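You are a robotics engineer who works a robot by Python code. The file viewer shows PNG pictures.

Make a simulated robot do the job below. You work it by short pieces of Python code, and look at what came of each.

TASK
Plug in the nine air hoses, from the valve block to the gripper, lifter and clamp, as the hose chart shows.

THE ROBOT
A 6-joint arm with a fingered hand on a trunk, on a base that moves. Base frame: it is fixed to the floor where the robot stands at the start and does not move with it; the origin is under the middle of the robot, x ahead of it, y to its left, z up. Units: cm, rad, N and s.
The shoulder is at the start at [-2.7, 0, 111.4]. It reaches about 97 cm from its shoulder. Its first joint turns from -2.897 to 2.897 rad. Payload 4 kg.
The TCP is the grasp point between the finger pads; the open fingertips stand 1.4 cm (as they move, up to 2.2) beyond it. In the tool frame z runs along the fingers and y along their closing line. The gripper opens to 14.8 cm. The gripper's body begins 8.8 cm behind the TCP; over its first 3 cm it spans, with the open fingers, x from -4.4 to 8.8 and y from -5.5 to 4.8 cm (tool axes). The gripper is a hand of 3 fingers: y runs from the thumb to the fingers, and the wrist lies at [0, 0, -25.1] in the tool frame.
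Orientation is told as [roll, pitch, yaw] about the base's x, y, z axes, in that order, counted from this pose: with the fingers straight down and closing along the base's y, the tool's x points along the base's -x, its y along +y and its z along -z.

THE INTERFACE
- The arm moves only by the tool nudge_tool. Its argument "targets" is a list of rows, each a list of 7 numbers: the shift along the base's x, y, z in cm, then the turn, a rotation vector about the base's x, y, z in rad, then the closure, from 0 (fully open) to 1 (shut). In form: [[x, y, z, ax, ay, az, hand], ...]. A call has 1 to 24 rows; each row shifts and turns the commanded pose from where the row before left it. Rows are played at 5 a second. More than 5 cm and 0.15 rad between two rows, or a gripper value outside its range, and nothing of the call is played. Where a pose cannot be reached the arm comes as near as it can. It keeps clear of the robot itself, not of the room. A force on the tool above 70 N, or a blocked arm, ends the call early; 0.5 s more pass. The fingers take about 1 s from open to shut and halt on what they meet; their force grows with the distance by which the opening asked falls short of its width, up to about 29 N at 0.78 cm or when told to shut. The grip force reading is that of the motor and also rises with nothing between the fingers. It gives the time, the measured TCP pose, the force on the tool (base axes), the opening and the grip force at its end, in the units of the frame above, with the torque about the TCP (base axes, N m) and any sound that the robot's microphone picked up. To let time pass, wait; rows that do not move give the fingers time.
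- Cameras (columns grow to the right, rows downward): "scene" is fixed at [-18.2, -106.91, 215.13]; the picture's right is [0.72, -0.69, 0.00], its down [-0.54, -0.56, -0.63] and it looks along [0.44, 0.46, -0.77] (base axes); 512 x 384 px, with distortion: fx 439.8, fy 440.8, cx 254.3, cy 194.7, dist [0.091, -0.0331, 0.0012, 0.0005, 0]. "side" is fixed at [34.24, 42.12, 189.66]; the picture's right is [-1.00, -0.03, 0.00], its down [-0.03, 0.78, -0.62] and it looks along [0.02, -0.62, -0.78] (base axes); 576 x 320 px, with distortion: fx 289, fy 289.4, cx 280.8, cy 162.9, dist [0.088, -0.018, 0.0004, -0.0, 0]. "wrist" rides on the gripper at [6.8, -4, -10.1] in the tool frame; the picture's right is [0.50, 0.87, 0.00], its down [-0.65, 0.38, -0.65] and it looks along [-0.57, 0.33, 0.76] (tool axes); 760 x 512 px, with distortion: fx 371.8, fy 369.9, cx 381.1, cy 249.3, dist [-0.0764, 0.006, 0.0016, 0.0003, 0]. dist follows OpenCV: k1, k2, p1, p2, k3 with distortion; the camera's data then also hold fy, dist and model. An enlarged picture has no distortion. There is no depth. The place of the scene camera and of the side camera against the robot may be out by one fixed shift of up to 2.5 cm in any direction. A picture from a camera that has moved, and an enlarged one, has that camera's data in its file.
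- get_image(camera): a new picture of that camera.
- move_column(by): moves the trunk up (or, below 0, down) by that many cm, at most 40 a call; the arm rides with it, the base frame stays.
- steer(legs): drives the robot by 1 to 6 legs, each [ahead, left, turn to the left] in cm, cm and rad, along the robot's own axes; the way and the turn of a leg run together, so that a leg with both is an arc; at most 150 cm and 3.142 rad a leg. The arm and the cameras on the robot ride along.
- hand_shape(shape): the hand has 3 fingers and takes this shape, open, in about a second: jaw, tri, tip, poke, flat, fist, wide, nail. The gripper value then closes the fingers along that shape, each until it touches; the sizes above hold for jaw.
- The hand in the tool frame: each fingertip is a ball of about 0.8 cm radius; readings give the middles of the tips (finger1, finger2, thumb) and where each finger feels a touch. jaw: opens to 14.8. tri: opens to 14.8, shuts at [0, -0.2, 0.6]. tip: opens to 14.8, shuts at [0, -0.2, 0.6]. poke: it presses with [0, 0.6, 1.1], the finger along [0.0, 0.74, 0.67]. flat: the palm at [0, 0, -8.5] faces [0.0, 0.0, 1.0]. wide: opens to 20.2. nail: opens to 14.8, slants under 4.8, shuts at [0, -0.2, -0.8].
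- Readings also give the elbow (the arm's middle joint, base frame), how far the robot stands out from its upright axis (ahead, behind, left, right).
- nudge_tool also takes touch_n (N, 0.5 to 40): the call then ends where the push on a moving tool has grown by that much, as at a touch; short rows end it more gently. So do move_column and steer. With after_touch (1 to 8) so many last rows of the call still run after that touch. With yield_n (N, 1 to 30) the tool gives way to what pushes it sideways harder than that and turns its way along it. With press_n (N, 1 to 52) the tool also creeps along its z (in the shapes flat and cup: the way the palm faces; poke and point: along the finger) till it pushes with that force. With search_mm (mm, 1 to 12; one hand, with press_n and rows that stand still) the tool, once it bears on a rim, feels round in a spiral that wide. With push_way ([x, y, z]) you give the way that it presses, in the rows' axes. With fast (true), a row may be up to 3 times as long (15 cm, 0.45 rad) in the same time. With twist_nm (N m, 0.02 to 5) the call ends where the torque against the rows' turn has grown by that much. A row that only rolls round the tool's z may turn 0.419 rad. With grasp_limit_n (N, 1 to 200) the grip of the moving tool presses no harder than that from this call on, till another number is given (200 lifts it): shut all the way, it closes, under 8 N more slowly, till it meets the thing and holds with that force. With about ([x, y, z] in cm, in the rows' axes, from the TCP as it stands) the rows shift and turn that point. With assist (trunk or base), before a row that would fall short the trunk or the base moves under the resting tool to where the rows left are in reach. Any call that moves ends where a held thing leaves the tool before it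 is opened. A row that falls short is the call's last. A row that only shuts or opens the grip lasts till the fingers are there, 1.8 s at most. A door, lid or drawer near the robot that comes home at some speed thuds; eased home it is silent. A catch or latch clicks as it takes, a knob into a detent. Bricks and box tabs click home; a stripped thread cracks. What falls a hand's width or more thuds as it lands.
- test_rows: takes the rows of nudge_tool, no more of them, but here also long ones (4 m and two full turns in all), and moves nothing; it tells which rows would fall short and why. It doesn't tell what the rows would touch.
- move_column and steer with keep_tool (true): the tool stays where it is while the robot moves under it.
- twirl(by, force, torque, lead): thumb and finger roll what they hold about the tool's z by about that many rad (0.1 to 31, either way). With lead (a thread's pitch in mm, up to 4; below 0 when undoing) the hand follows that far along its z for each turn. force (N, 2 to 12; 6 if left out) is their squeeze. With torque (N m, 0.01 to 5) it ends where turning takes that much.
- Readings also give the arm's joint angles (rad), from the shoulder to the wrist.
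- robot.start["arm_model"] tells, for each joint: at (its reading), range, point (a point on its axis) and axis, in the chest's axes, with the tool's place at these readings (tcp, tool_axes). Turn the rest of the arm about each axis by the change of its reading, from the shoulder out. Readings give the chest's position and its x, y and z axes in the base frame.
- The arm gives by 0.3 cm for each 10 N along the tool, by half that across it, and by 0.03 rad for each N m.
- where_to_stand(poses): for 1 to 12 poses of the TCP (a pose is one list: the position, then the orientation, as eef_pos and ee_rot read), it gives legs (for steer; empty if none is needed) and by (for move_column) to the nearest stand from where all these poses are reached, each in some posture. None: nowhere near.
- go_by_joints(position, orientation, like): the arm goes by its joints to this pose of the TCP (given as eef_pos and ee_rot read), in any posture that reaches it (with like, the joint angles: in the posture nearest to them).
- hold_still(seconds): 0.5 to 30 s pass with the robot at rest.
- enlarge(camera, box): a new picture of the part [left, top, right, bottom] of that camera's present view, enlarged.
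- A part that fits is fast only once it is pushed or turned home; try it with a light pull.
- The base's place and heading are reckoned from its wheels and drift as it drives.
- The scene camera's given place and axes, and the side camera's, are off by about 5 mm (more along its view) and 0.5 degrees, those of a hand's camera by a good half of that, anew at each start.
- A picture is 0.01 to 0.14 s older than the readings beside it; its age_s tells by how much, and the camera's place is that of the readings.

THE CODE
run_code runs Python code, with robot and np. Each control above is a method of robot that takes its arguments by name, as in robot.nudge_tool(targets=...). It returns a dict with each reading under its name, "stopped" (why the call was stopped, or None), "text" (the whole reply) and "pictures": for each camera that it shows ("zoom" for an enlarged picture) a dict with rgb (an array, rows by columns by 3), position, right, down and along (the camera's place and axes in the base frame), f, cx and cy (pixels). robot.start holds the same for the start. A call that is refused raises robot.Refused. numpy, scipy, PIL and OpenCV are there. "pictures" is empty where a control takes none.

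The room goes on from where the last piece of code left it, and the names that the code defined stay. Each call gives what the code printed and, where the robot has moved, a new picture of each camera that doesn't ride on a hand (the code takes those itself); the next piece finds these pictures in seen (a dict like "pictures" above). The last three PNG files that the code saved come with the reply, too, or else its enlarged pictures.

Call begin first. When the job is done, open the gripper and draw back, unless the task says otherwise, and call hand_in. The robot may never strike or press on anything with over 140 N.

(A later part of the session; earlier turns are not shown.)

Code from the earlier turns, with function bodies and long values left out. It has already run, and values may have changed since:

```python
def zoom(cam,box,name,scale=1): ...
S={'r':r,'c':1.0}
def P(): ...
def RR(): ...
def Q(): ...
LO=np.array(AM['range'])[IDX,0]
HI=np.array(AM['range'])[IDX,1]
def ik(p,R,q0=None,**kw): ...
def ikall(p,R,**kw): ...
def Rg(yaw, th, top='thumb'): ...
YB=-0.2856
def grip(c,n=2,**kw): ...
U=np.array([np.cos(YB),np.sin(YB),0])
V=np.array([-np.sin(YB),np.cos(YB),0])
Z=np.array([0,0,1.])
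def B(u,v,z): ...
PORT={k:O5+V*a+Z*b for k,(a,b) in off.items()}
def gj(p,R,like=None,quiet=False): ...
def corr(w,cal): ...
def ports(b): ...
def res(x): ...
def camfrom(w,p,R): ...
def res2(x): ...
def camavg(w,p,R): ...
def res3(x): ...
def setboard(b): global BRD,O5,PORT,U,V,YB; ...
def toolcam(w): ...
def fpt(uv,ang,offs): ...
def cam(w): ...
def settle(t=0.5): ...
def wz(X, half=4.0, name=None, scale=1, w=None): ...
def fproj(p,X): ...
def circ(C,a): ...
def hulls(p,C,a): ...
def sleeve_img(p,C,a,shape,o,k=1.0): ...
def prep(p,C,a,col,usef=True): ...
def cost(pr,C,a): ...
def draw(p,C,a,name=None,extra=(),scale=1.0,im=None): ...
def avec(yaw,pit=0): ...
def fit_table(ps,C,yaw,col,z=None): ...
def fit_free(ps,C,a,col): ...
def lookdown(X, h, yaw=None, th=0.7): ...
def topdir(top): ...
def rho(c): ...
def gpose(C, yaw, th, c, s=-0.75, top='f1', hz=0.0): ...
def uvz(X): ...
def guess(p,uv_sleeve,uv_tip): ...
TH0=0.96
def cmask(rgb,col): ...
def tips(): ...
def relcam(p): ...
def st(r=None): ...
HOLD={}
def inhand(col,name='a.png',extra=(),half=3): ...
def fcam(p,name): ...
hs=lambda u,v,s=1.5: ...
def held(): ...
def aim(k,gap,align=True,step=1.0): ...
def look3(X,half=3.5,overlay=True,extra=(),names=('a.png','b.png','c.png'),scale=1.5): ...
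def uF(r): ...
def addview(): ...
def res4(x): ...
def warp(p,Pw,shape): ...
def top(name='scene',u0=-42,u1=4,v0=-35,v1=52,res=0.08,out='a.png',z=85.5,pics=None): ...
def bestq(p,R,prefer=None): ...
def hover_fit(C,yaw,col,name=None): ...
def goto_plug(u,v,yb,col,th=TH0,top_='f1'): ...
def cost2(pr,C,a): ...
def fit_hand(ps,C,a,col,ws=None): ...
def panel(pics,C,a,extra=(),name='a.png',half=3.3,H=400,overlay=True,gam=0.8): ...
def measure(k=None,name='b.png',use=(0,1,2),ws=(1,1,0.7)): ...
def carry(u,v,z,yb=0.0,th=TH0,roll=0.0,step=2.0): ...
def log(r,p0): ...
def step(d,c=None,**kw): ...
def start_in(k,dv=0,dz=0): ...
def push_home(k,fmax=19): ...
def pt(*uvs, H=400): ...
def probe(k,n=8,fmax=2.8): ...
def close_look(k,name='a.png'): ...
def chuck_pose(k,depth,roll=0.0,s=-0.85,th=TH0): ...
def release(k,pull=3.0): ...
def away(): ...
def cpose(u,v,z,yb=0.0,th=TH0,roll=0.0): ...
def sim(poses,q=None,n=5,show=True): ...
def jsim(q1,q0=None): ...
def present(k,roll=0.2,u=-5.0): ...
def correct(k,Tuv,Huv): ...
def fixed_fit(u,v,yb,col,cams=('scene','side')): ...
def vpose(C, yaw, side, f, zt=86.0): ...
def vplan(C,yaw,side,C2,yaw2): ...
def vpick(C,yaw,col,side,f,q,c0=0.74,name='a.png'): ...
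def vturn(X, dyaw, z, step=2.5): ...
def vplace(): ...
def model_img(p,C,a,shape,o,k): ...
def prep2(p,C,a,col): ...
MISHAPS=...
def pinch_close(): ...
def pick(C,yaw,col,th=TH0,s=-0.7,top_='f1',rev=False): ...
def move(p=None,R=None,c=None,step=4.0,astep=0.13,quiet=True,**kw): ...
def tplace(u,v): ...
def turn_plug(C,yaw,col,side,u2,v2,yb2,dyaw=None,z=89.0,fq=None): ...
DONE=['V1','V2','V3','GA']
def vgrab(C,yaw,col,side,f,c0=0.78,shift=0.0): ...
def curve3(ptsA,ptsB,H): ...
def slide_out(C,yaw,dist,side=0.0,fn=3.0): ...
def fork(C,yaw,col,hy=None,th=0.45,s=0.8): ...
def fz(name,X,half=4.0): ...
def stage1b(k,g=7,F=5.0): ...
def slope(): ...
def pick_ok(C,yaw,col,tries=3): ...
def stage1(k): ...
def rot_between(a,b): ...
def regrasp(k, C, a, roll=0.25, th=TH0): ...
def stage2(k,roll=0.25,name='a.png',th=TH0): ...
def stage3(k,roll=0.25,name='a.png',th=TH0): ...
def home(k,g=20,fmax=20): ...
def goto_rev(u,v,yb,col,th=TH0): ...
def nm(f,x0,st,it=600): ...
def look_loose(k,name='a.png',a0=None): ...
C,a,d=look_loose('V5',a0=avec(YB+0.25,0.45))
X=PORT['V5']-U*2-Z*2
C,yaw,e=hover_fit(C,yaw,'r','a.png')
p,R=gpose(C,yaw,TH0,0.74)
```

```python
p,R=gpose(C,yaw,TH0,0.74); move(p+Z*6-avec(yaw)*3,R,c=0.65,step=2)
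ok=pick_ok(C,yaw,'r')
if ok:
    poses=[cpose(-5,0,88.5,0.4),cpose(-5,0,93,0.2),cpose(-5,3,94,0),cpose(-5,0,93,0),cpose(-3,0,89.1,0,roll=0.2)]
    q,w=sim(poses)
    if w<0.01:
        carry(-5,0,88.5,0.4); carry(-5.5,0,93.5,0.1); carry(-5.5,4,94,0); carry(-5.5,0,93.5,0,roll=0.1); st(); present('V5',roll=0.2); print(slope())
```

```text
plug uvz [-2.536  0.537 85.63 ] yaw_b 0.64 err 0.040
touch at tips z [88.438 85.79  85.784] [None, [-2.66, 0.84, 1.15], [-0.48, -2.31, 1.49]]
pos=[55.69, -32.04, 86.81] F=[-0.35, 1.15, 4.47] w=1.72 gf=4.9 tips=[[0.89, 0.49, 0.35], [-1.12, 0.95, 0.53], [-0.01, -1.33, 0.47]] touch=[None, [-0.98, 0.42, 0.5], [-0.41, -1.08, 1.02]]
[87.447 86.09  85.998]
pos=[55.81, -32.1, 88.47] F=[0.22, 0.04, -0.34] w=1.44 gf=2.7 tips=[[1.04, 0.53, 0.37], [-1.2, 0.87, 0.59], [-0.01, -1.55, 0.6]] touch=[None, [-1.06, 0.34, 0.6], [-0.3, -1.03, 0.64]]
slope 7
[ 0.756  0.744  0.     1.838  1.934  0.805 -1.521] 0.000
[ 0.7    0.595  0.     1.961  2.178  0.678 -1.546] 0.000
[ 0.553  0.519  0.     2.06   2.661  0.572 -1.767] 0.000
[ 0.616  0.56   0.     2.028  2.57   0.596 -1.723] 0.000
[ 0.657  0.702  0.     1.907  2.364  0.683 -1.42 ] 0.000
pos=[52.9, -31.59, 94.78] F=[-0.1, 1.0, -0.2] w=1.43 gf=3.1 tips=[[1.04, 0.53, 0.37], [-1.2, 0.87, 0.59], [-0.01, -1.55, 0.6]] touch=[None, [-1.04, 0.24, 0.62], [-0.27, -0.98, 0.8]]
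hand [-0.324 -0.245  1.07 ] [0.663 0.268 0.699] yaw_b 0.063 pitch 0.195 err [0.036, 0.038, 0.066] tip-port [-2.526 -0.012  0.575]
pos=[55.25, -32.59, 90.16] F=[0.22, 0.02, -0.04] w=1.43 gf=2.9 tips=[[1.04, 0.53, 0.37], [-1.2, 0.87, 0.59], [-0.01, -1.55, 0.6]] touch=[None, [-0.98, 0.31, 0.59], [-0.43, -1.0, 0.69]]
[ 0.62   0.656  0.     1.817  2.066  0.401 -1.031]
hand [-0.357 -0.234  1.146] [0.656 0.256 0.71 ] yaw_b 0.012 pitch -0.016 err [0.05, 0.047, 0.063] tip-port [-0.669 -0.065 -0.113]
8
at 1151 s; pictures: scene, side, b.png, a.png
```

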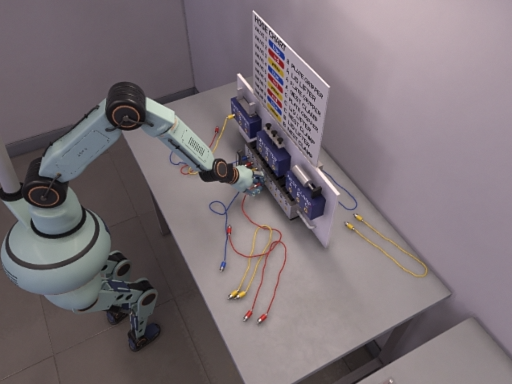

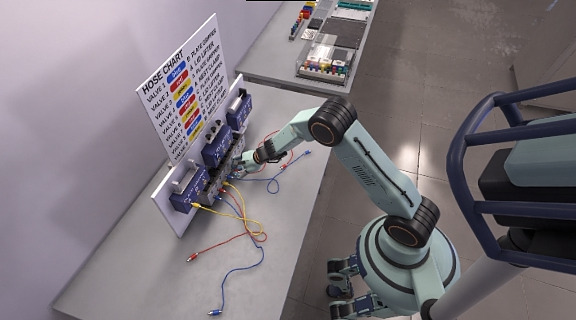

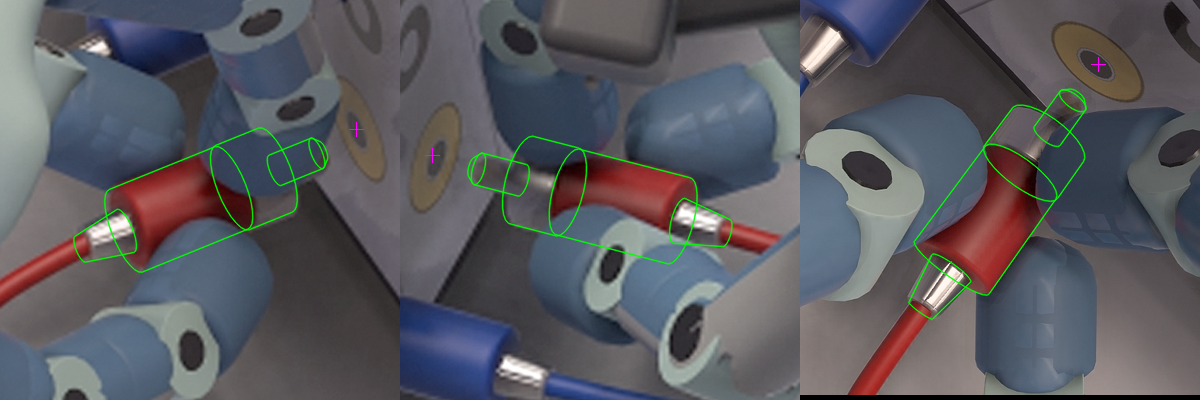

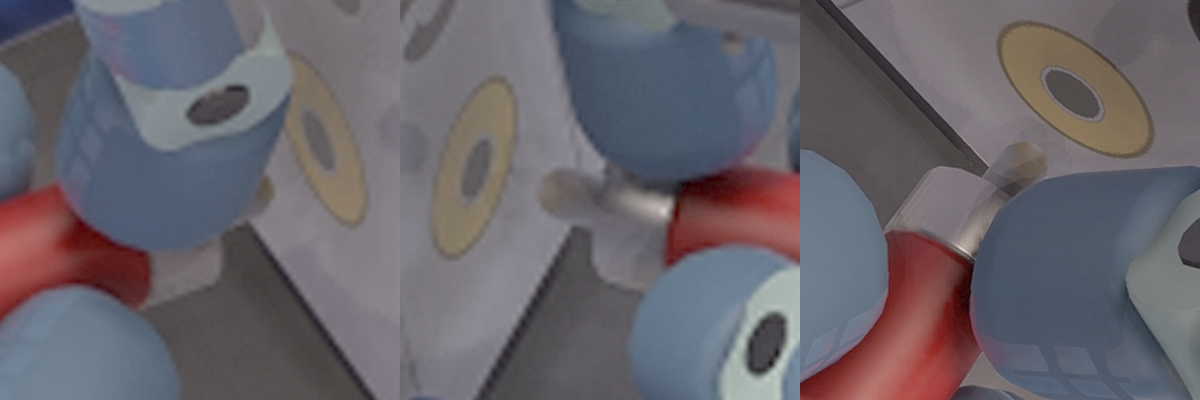

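```python
k='V5'
correct(k,[(269,182),(542,188)],[(318,140),(476,167)]); settle()
p0=P().copy(); HOLD['p0']=p0
for i in range(7):
    r=step(U*0.15-Z*0.015); log(r,p0)
    if uF(r)[0]<-2.0 or r['stopped']: break
print(slope()); close_look(k)
```

```text
tip-hole [-0.629 -0.108 -0.205] [0.05, 0.05] [0.04, 0.04] hole-port [-0.027 -0.004 -0.024] fit [-0.669 -0.065 -0.113]
 d [ 0.23  -0.035  0.08 ] F [ 0.4  0.2 -0.3] gf 3.0 w 1.43 -TT  
 d [ 0.346 -0.282  0.13 ] F [-0.2 -0.3 -0.2] gf 3.2 w 1.43 -TT  
 d [ 0.574 -0.068  0.01 ] F [-0.7  0.1 -0. ] gf 2.7 w 1.43 -TT  
 d [ 0.535  0.025 -0.02 ] F [-1.9 -0.3  0.1] gf 2.7 w 1.43 -TT  
 d [0.639 0.202 0.15 ] F [-2.5 -0.5  0.2] gf 4.7 w 1.49 -TT  
14
hand [-0.519 -0.122  1.123] [0.644 0.317 0.696] yaw_b -0.050 pitch -0.005 err [0.044, 0.077, 0.097] tip-port [0.178 0.031 0.095]
at 1156 s; pictures: scene, side, b.png, a.png
```

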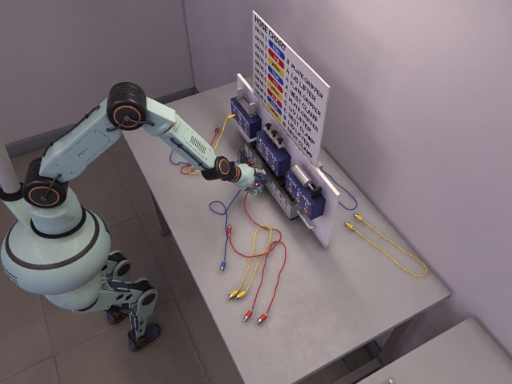

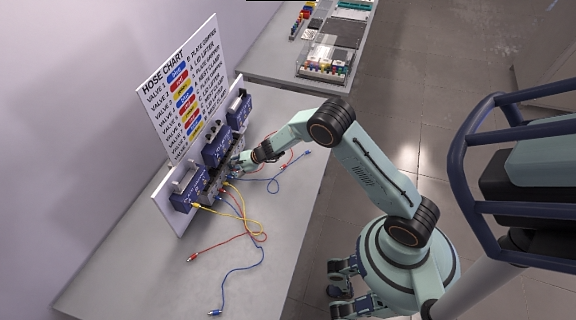

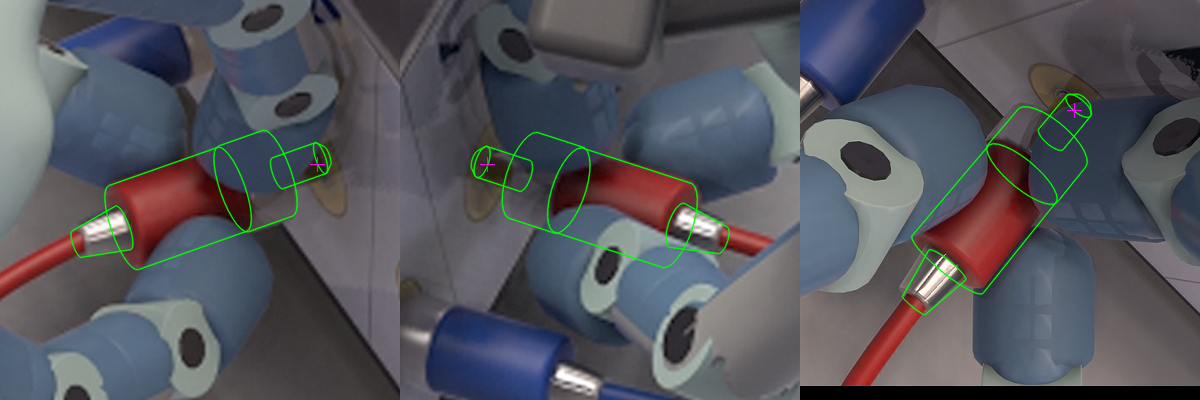

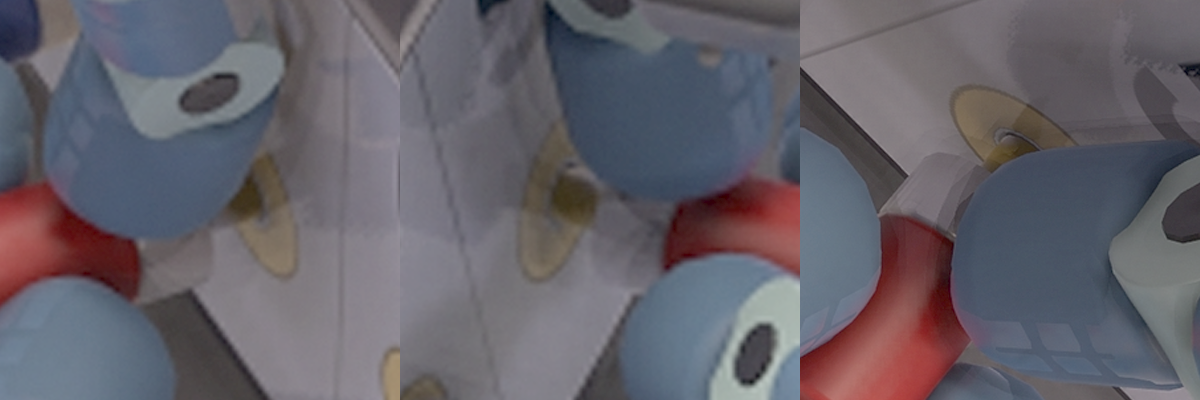

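```python
def push_to(Fmax,g,c=0.935,n=5,d=0.1):
    r=step([0,0,0],c,grasp_limit_n=g); log(r,HOLD['p0']); last=0
    for i in range(n):
        f=-uF(r)[0]
        if f>min(Fmax,0.8*r['finger_force']) or 'heard' in r: break
        F=uF(r); side=np.clip(F[1]*0.03,-.05,.05)*V+np.clip(F[2]*0.03,-.05,.05)*Z
        r=step(U*d+side); log(r,HOLD['p0']); f=-uF(r)[0]
        if r['stopped'] or f<1.5 or f<last-0.7: break
        last=f
    print('slope',slope()); return r
r=push_to(5,7); close_look(k,'c.png')
if r['gripper_width']>1.2 and slope()<18:
    r=push_to(8.5,12)
    if r['gripper_width']>1.0: close_look(k,'a.png')
```

```text
d [0.664 0.189 0.18 ] F [-2.2 -0.9  0.6] gf 7.4 w 1.39 TTT  
 d [0.785 0.027 0.19 ] F [-3.8 -0.5  1.7] gf 7.5 w 1.44 TTT  
 d [0.817 0.026 0.2  ] F [-4.8 -0.7  0.8] gf 6.4 w 1.44 TTT  
 d [0.868 0.031 0.26 ] F [-5.  -0.4  1. ] gf 7.4 w 1.45 TTT  
slope 5
hand [-0.435 -0.273  0.898] [0.684 0.266 0.679] yaw_b 0.007 pitch 0.025 err [0.06, 0.068, 0.086] tip-port [0.268 0.142 0.466]
 d [ 1.028 -0.224  0.18 ] F [-3.9 -0.1  1.3] gf 12.3 w 1.38 TTT  
 d [ 0.958 -0.026  0.44 ] F [-2.5 -0.9  0.7] gf 11.9 w 1.28 TTT  
 d [ 1.008 -0.052  0.43 ] F [-4.9 -0.8  1.6] gf 12.6 w 1.27 TTT  
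 d [ 1.222 -0.176  0.23 ] F [-6.2 -0.1  0.9] gf 12.1 w 1.36 -TT  
 d [ 1.161 -0.111  0.28 ] F [-7.6 -0.3  1. ] gf 12.1 w 1.28 -TT  
 d [ 1.268 -0.12   0.29 ] F [-8.  -0.6  0.8] gf 11.4 w 1.28 TTT  
slope 37
hand [-0.755 -0.343  0.943] [0.69  0.348 0.635] yaw_b -0.072 pitch 0.072 err [0.02, 0.037, 0.049] tip-port [ 0.453 -0.227  0.344]
at 1165 s; pictures: scene, side, c.png, b.png, a.png
```

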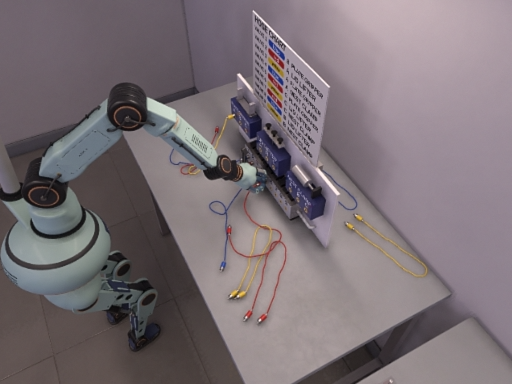

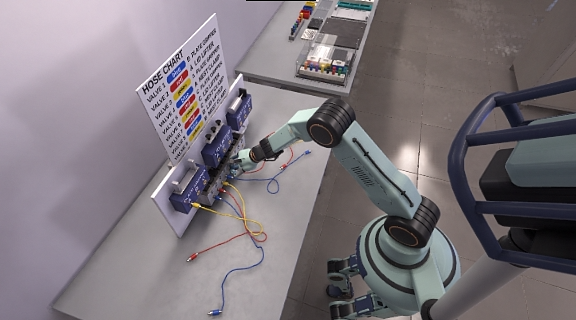

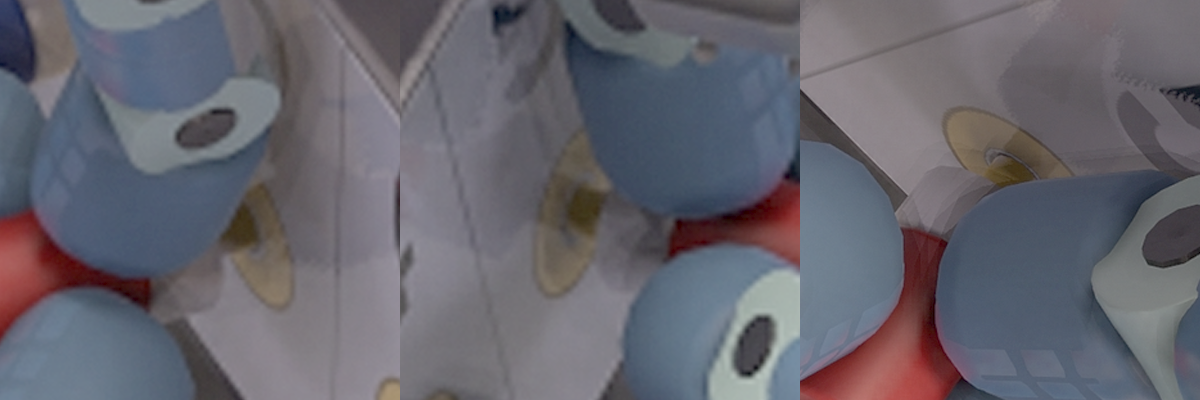

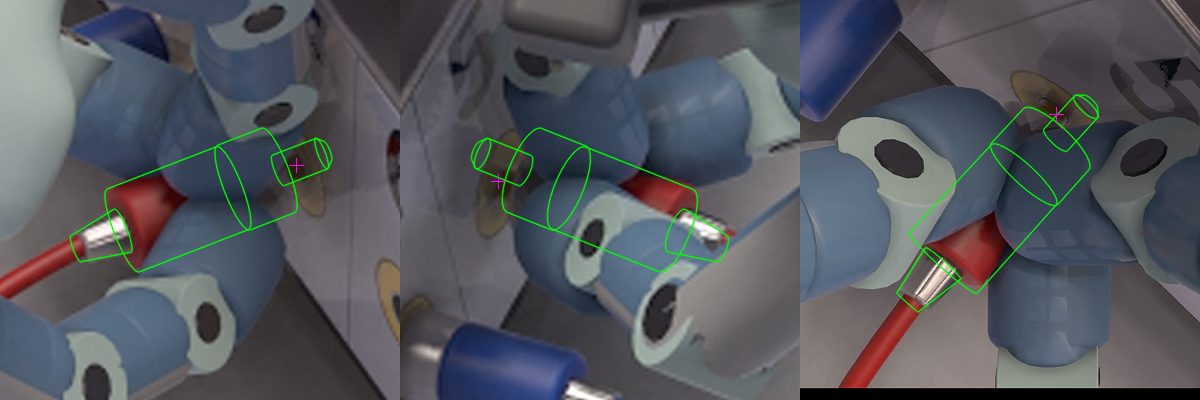

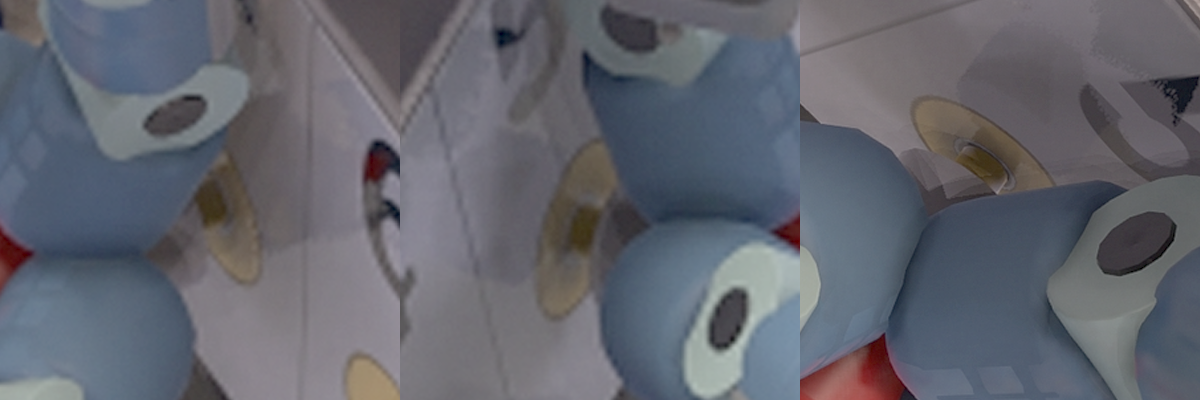

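```python
print(stage2('V5',roll=0.25)); print(Q())
```

```text
d [ 1.126 -0.1    0.21 ] F [-3.6 -0.9  0.4] gf 9.4 w 1.16 -TT  
loose [ 0.449 -0.     0.042] yaw_b 0.013 pitch 0.061 [0.033, 0.07, 0.076]
STOP stopped in row 5: the force on the tool changed by as much as was asked; the commanded pos [-2.676 -0.21  90.01 ] [-6.245 -0.414  0.6  ]
False
[ 0.646  0.703  0.     1.838  2.243  0.574 -1.243]
at 1171 s; pictures: scene, side, a.png
```

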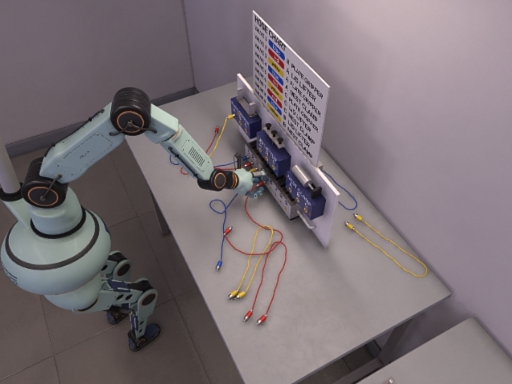

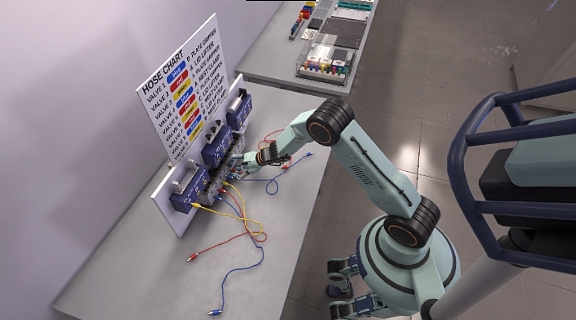

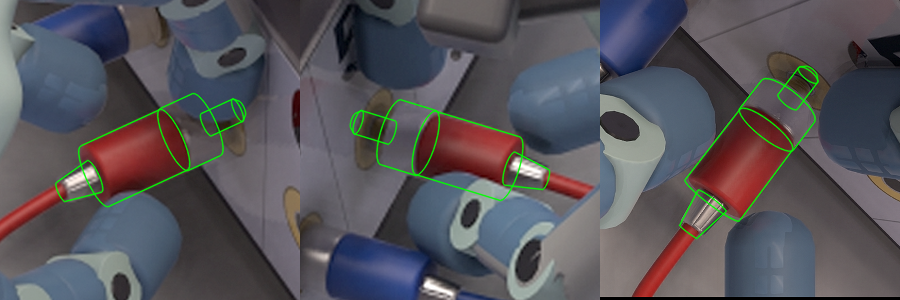

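```python
st(); print([uvz(t) for t in tips()]); r=S['r']; print([None if t is None else uvz(P()+RR()@np.array(t)) for t in (r.get('touch') or [])])
p,R=chuck_pose('V5',0.449,0.25); print(uvz(p))
r=step(-U*0.35); st()
X=PORT[k]-U*1.5+Z*1
HOLD['pics']=[fz('scene',X,6),fz('side',X,6),relcam(wz(X,5))]; panel(HOLD['pics'],X,U,name='b.png',half=4.5,overlay=False,gam=0.7)
```

```text
pos=[56.04, -32.75, 90.01] F=[-6.1, 1.4, 0.6] w=2.66 gf=0.0 tips=[[2.13, 1.19, 0.63], [-1.81, 1.11, 0.6], [0.0, -2.11, 0.63]] touch=[[2.82, 1.31, 1.31], None, None] STOP stopped in row 5: the force on the tool changed by as much as was aske
[array([-0.652, -0.584, 91.463]), array([-2.912, -1.758, 88.456]), array([-2.786,  1.85 , 89.239])]
[array([ 0.298, -0.401, 91.591]), None, None]
[-2.782 -0.11  89.569]
pos=[56.14, -32.68, 90.0] F=[-0.3, 0.1, -0.04] w=2.57 gf=0.0 tips=[[2.03, 1.18, 0.62], [-1.81, 1.11, 0.6], [0.0, -2.11, 0.63]] touch=None
at 1172 s; pictures: scene, side, b.png
```

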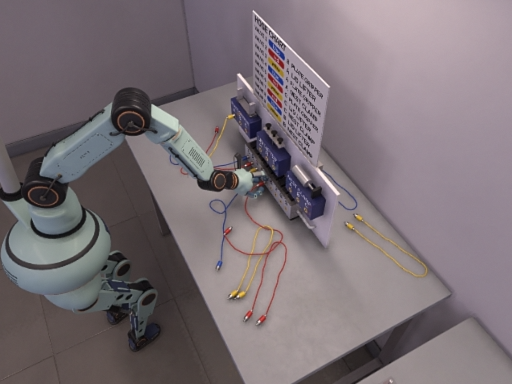

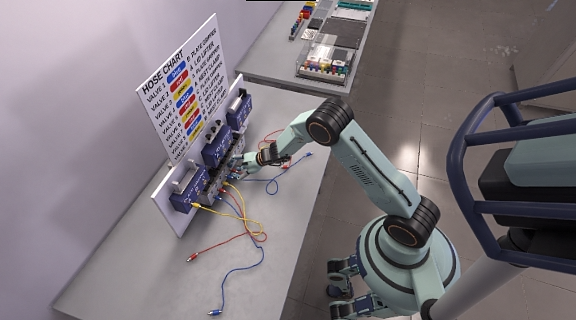

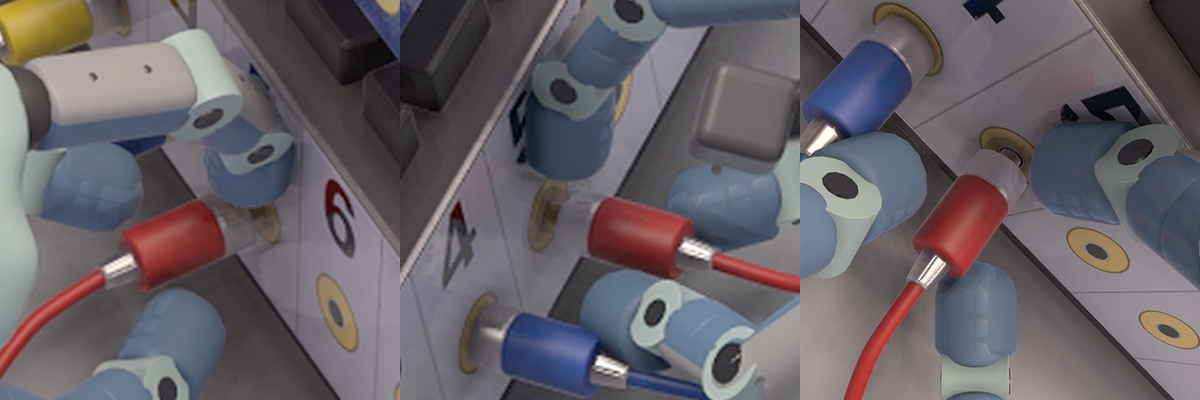

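```python
def regrasp2(k,C,a,roll=0.25,th=TH0,s=-0.95):
    depth=np.clip((C+a*2.31-PORT[k])@U,0.15,0.6); p,R=chuck_pose(k,depth,roll,s=s,th=th)
    lat=(C-PORT[k])-U*((C-PORT[k])@U); p=p+lat*0.7
    r=move(p-U*0.4,R,c=0.825,step=0.3,astep=0.04,touch_n=3.5)
    if r['stopped']: return False
    r=move(p-U*0.05,R,c=0.855,step=0.2,astep=0.04,touch_n=3.5); print(uvz(P())-uvz(p))
    return not r['stopped']
C,a,d=look_loose(k)
if d[0]>0.3 and regrasp2(k,C,a,0.25,1.0):
    ok=home(k,fmax=24); print(ok)
    if ok: release(k); DONE.append(k)
```

```text
loose [ 0.444 -0.004  0.04 ] yaw_b 0.009 pitch 0.057 [0.033, 0.078, 0.102]
[-0.079  0.205 -0.062]
 d [ 0.149 -0.112  0.14 ] F [ 1.8 -1.4  3. ] gf 20.0 w 1.51 TTT  
 d [ 0.899 -0.179  0.5  ] F [-19.2  -1.2   3.1] gf 19.9 w 1.62 TTT  snap
 d [ 0.899 -0.179  0.5  ] F [-19.2  -1.2   3.1] gf 19.9 w 1.62 TTT  snap
True
pull test d [ 0.762 -0.105  0.29 ] F [ 4.  -3.1 -2.7] gf 19.5 w 1.54 TTT  
 d [-0.646 -0.246  0.72 ] F [-0.1 -0.2 -0.3] gf 0.1 w 2.75   
 d [-2.858 -0.149  4.76 ] F [-0.1  0.7  0.2] gf 0.0 w 2.94
at 1191 s; pictures: scene, side, a.png, c.png
```

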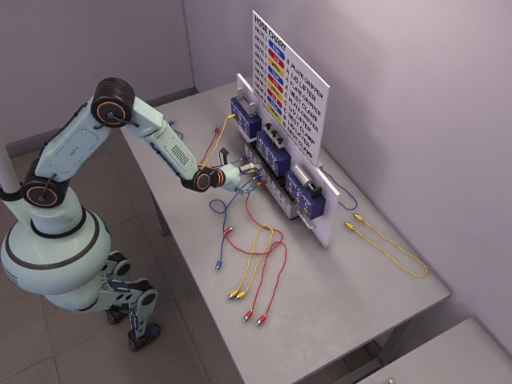

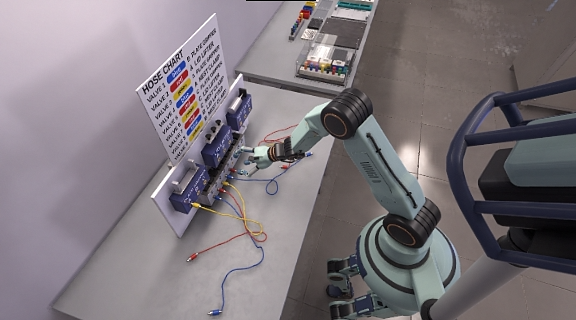

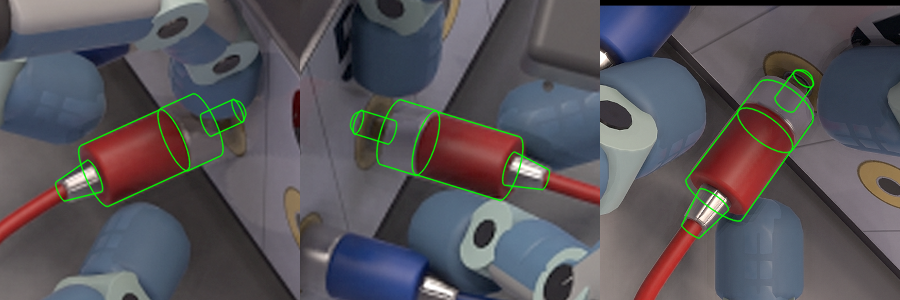

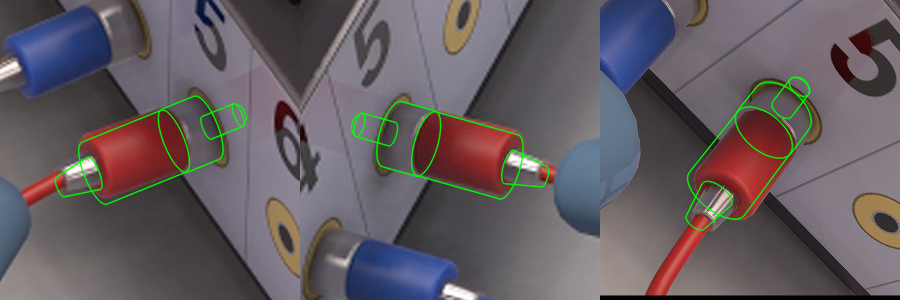

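```python
away(); top('scene',-42,6,-55,55,0.1,'a.png'); top('side',-42,0,-50,10,0.06,'b.png')
```

```text
at 1195 s; pictures: scene, side, a.png, b.png
```

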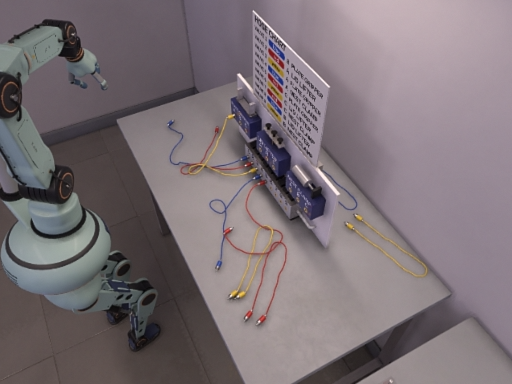

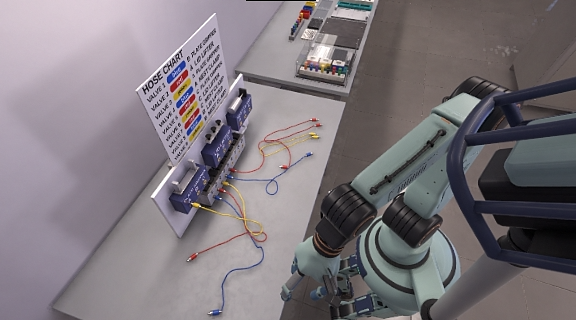

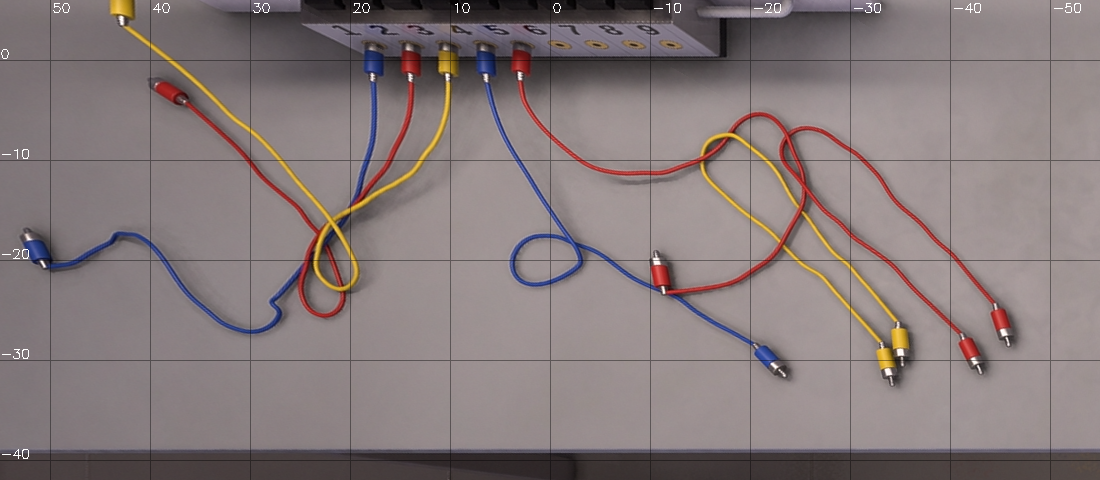

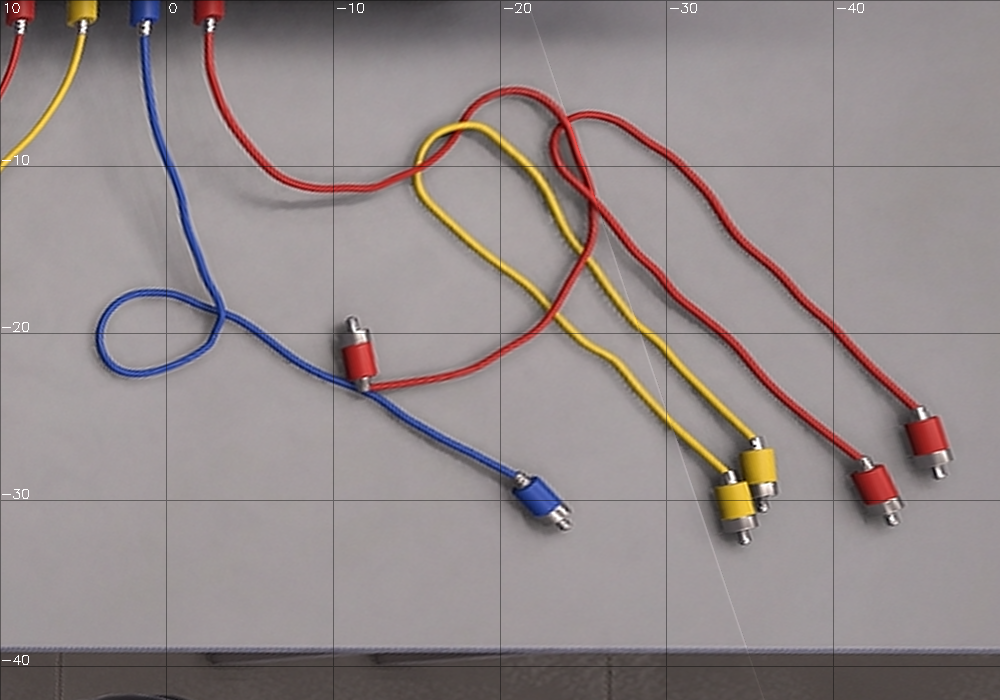

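```python
zoom('scene',[0,170,220,335],'a.png'); zoom('side',[290,180,500,320],'b.png')
top('scene',-130,40,-90,190,0.3,'c.png',z=0.0,pics=[fcam(seen['scene'],'scene')])
print(robot.start['text'][:2500])
```

```text
t: 0.0
eef_pos: [-3.78, -43.13, 119.37]
ee_rot: [0.0, 0.0, 0.0]
force: [0.2, 1.4, 0.2]
moment: [-0.01, 0.02, 0.01]
gripper_width: 14.8
finger_force: 0.0
shape: jaw
fingertips: [[7.15, 4.09, 0.59], [-7.1, 4.11, 0.56], [0.03, -8.23, 0.57]]
joint angles: [1.705, 0.141, 0.0, 1.656, 0.145, 1.367, 2.976]
elbow: [1.35, -8.92, 147.48]
trunk travel left (down, up): [-26.4, 5.2]
robot x, y, heading: [-0.39, -0.15, 0.002]
stands out: [26.0, 28.5, 36.0, 52.2]
chest position: [-5.68, -0.05, 111.73]
chest axes: [[0.9898, 0.0, -0.1426], [0.0, 1.0, 0.0], [0.1426, 0.0, 0.9898]]
at 1195 s; pictures: a.png, b.png, c.png
```

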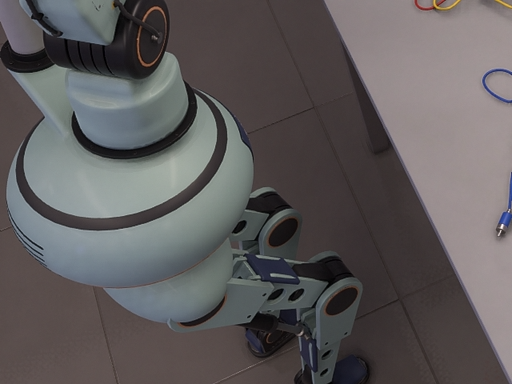

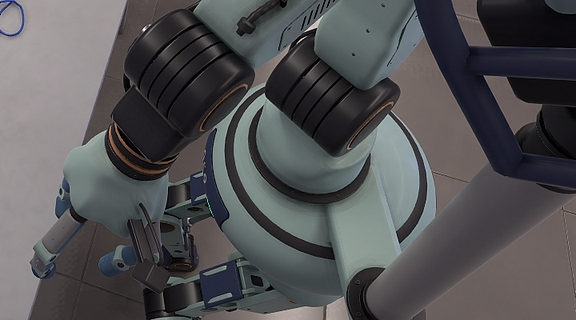

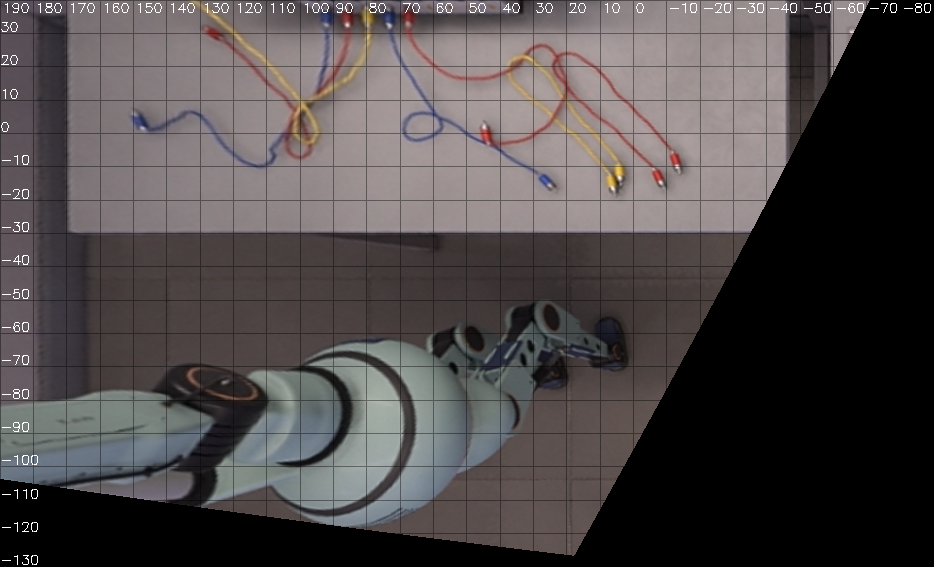

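```python
C,yaw=fixed_fit(-29.2,-42.1,-2.8,'r')
gj(B(-32,-15,112),Rg(YB-0.2,0.7,'f1'),quiet=True); print(Q())
u,v,_=uvz(C); C,yaw=goto_rev(u,v,yaw-YB,'r'); print(Q())
def rpose(u,v,z,hy,th=TH0):
    R=Rg(YB+hy,th,'f1'); return B(u,v,z)-R@HOLD['C'],R
p,R=gpose(C,yaw+np.pi,TH0,0.84)
HOLD['C']=R.T@(C-p)
sim([(p,R),rpose(-27,-36,93,0.2),rpose(-26,-22,94,-0.3),rpose(-21,-8,93,-0.8),rpose(-16,-2,87,-1.05)])
```

```text
fixed fit [-29.399 -42.334  85.63 ] yaw_b -2.61 err 0.13
[ 1.281 -0.059  0.     2.231  1.101  0.677 -0.517]
q [ 1.543  1.425  0.     0.589  1.066  1.529 -1.04 ]
plug uvz [-29.374 -42.223  85.63 ] yaw_b -2.68 err 0.095
[ 1.588  1.374  0.     0.576  1.044  1.597 -0.998]
[ 1.548  1.35   0.     0.764  1.102  1.437 -1.093] 0.000
[ 1.496  0.903  0.     1.48   1.339  1.132 -1.231] 0.000
[ 1.226  0.506  0.     2.273  2.277  0.819 -1.693] 0.000
[ 0.805  0.339  0.     2.392  2.862  0.538 -1.596] 0.346
[ 0.618  0.47   0.     2.124  2.862  0.138 -1.221] 0.612
at 1204 s; pictures: scene, side, a.png
```

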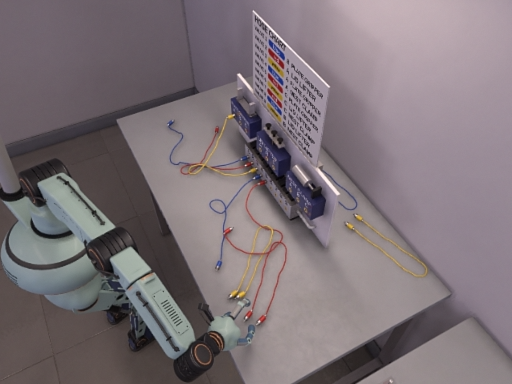

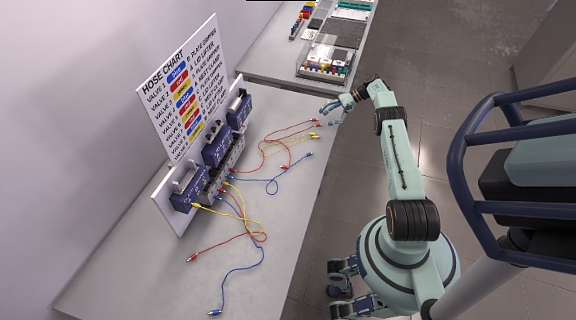

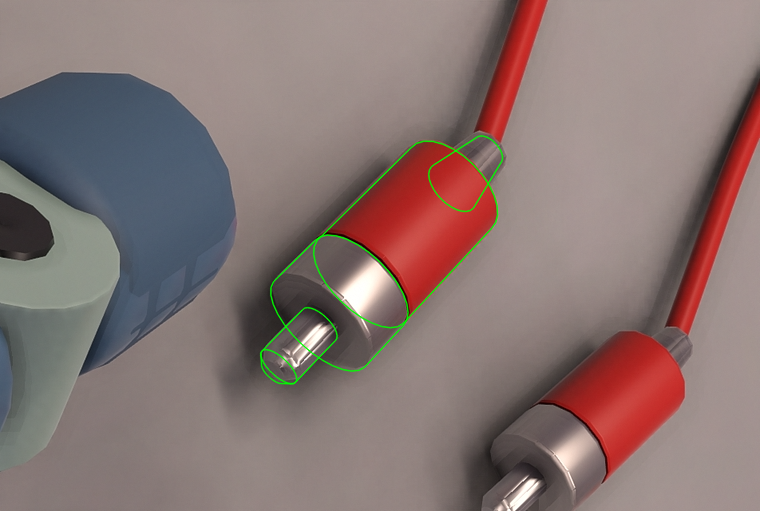

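```python
def flipq(q):
    q=np.array(q,float); q[4]-=np.sign(q[4])*np.pi; q[5]*=-1; q[6]-=np.sign(q[6])*np.pi; return q
def flip(zup=108):
    p0,R0=P().copy(),RR().copy(); p=p0.copy(); p[2]=max(p[2],zup); move(p,R0,step=3)
    q,e=ik(p,R0,flipq(Q())); print('flip',q,e)
    if e<0.005: gj(p,R0,like=q,quiet=True)
    print(Q())
move(P()+V*6+Z*3,step=3); flip(108)
p,R=gpose(C,yaw+np.pi,TH0,0.84)
way=[rpose(-27,-36,93,0.2),rpose(-26,-22,94,-0.3),rpose(-21,-8,93,-0.8),rpose(-16,-2,88,-1.05)]
q,w=sim([(p+Z*4.5,R),(p,R)]+way)
if w<0.01:
    move(p+Z*5-avec(yaw+np.pi)*3,R,c=0.6,step=3)
    res_=pick(C,yaw,'r',rev=True); print(slope(),S['r']['finger_force'])
    if res_ is not None and S['r']['finger_force']>2:
        for a_ in [(-27,-36,93,0.2),(-26,-22,94,-0.3),(-21,-8,93,-0.8),(-16,-2,88,-1.05)]: move(*rpose(*a_),step=2.5,astep=0.1)
        st(); C,yaw=tplace(-16,-2); C,yaw,e=hover_fit(C,yaw,'r','c.png'); move(P()+Z*10,step=3)
away(); top('scene',-42,6,-55,25,0.08,'a.png')
```

```text
flip [ 1.603  0.902  0.     1.05  -2.101 -1.605  2.132] 9.149706391659274e-14
[ 1.602  0.899  0.     1.054 -2.105 -1.6    2.135]
[ 1.557  1.261  0.     0.815 -2.048 -1.461  2.079] 0.000
[ 1.548  1.349  0.     0.765 -2.039 -1.436  2.049] 0.000
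[ 1.496  0.902  0.     1.48  -1.803 -1.132  1.911] 0.000
[ 1.226  0.506  0.     2.272 -0.865 -0.818  1.449] 0.000
[ 0.504  0.413  0.     2.396  0.656 -0.752  0.961] 0.000
[ 0.237  0.627  0.     2.098  1.312 -0.829  0.73 ] 0.000
plug uvz [-29.335 -42.329  85.63 ] yaw_b -2.68 err 0.113
touch at tips z [88.581 85.873 85.84 ] [None, None, [-0.47, -2.28, 1.56]]
pos=[17.75, -65.49, 86.58] F=[0.27, 0.83, 5.15] w=1.95 gf=4.4 tips=[[0.88, 0.53, 0.32], [-1.29, 0.91, 0.48], [0.02, -1.4, 0.33]] touch=[None, [-1.13, 0.3, 0.64], [-0.38, -1.22, 0.9]]
[87.243 85.76  85.833]
pos=[17.75, -65.39, 88.61] F=[0.15, -0.57, -0.05] w=1.82 gf=3.1 tips=[[1.07, 0.69, 0.45], [-1.36, 0.77, 0.55], [0.02, -1.67, 0.58]] touch=[None, [-0.97, 0.1, 0.63], [-0.36, -1.13, 0.58]]
4 3.1
pos=[42.63, -30.08, 88.85] F=[0.5, -0.6, 0.0] w=1.92 gf=3.3 tips=[[1.0, 0.64, 0.46], [-1.26, 0.93, 0.42], [0.01, -1.46, 0.38]] touch=[None, [-0.99, 0.3, 0.62], [-0.41, -0.99, 0.62]]
pos=[42.64, -29.81, 87.16] F=[0.7, 0.9, -0.1] w=1.92 gf=3.3 tips=[[1.0, 0.64, 0.46], [-1.2, 0.96, 0.44], [0.01, -1.46, 0.38]] touch=[None, [-1.02, 0.26, 0.63], [-0.32, -1.0, 0.54]] STOP stopped in row 7: the force on the tool changed by as much as was aske
plug uvz [-16.167  -2.441  85.63 ] yaw_b 1.86 err 0.114
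at 1242 s; pictures: scene, side, c.png, a.png
```

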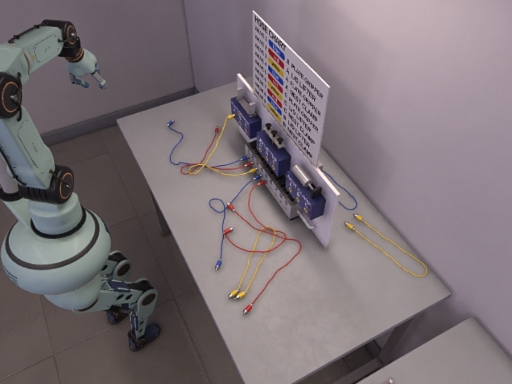

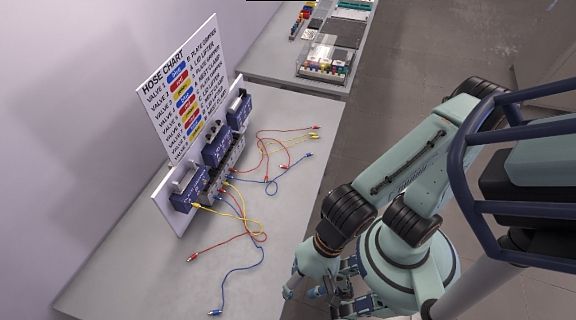

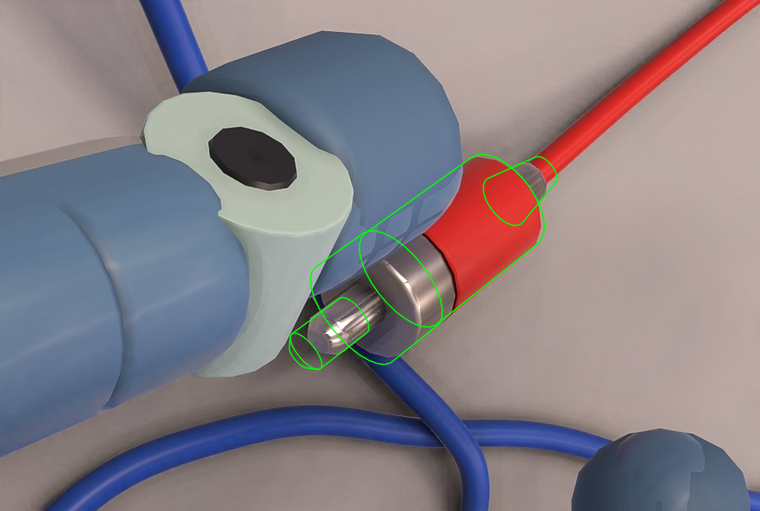

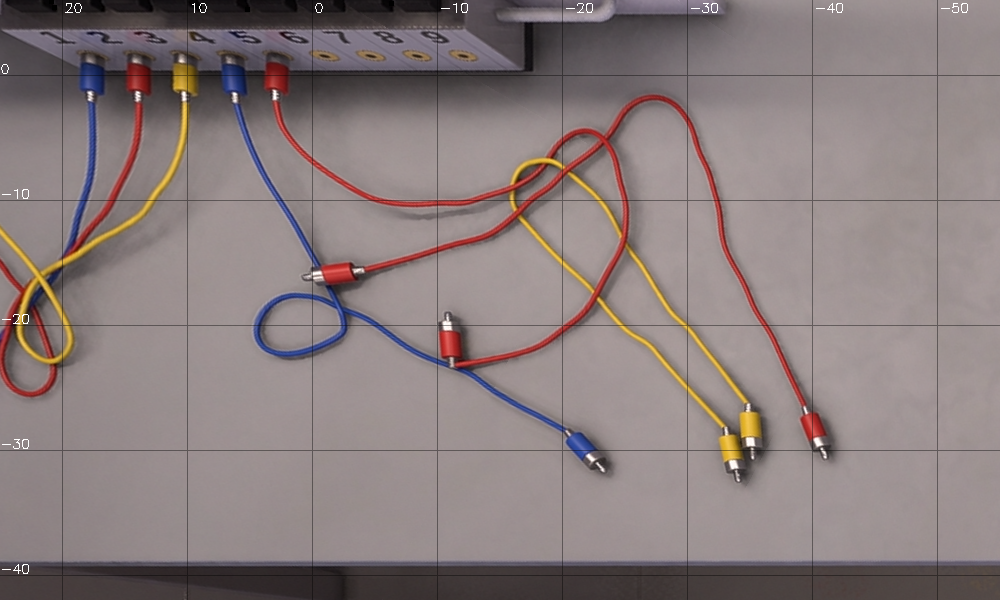

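```python
C,yaw=fixed_fit(-21.3,-11,0.1,'r')
gj(B(-28,-5,112),Rg(YB,0.7,'f1'),quiet=True); print(Q())
u,v,_=uvz(C); yb=yaw-YB
p,R=gpose(C,yaw,TH0,0.84,s=-0.1); HOLD['C']=R.T@(C-p)
way=[(-21,-13,92,0.0),(-21,-26,95,-0.3),(-13,-41,94,-0.7),(-5,-46,88,-1.0)]
best=None
for q0 in ikall(p,R):
    q,w=sim([rpose(*a_) for a_ in way],q0,show=False); print(q0,q,w)
    if w<0.01 and (best is None or abs(q0[4])<abs(best[4])): best=q0
ph=p+Z*8-avec(yaw)*3; qh,e=ik(ph,R,best); grip(0.6,1); gj(ph,R,like=qh,quiet=True); move(p+Z*4.5-avec(yaw)*3,R,c=0.55)
C,yaw,e=hover_fit(C,yaw,'r','a.png'); print(Q())
```

```text
fixed fit [-21.298 -11.174  85.63 ] yaw_b 0.14 err 0.15
[ 1.051 -0.147  0.     2.29   1.087  0.653 -0.489]
[ 1.078  0.74   0.     2.174  2.09   0.977 -1.849] [ 0.971  1.175  0.     0.902  1.919 -0.206 -0.59 ] 0.057573008295693465
[ 1.077  0.74   0.     2.174 -1.051 -0.977  1.293] [ 0.971  1.175  0.     0.902  1.919 -0.206 -0.59 ] 2.3685605580199347e-09
plug uvz [-21.272 -11.207  85.63 ] yaw_b 0.09 err 0.044
[ 1.157  0.609  0.     2.262 -1.161 -0.981  1.344]
at 1250 s; pictures: scene, side, a.png
```

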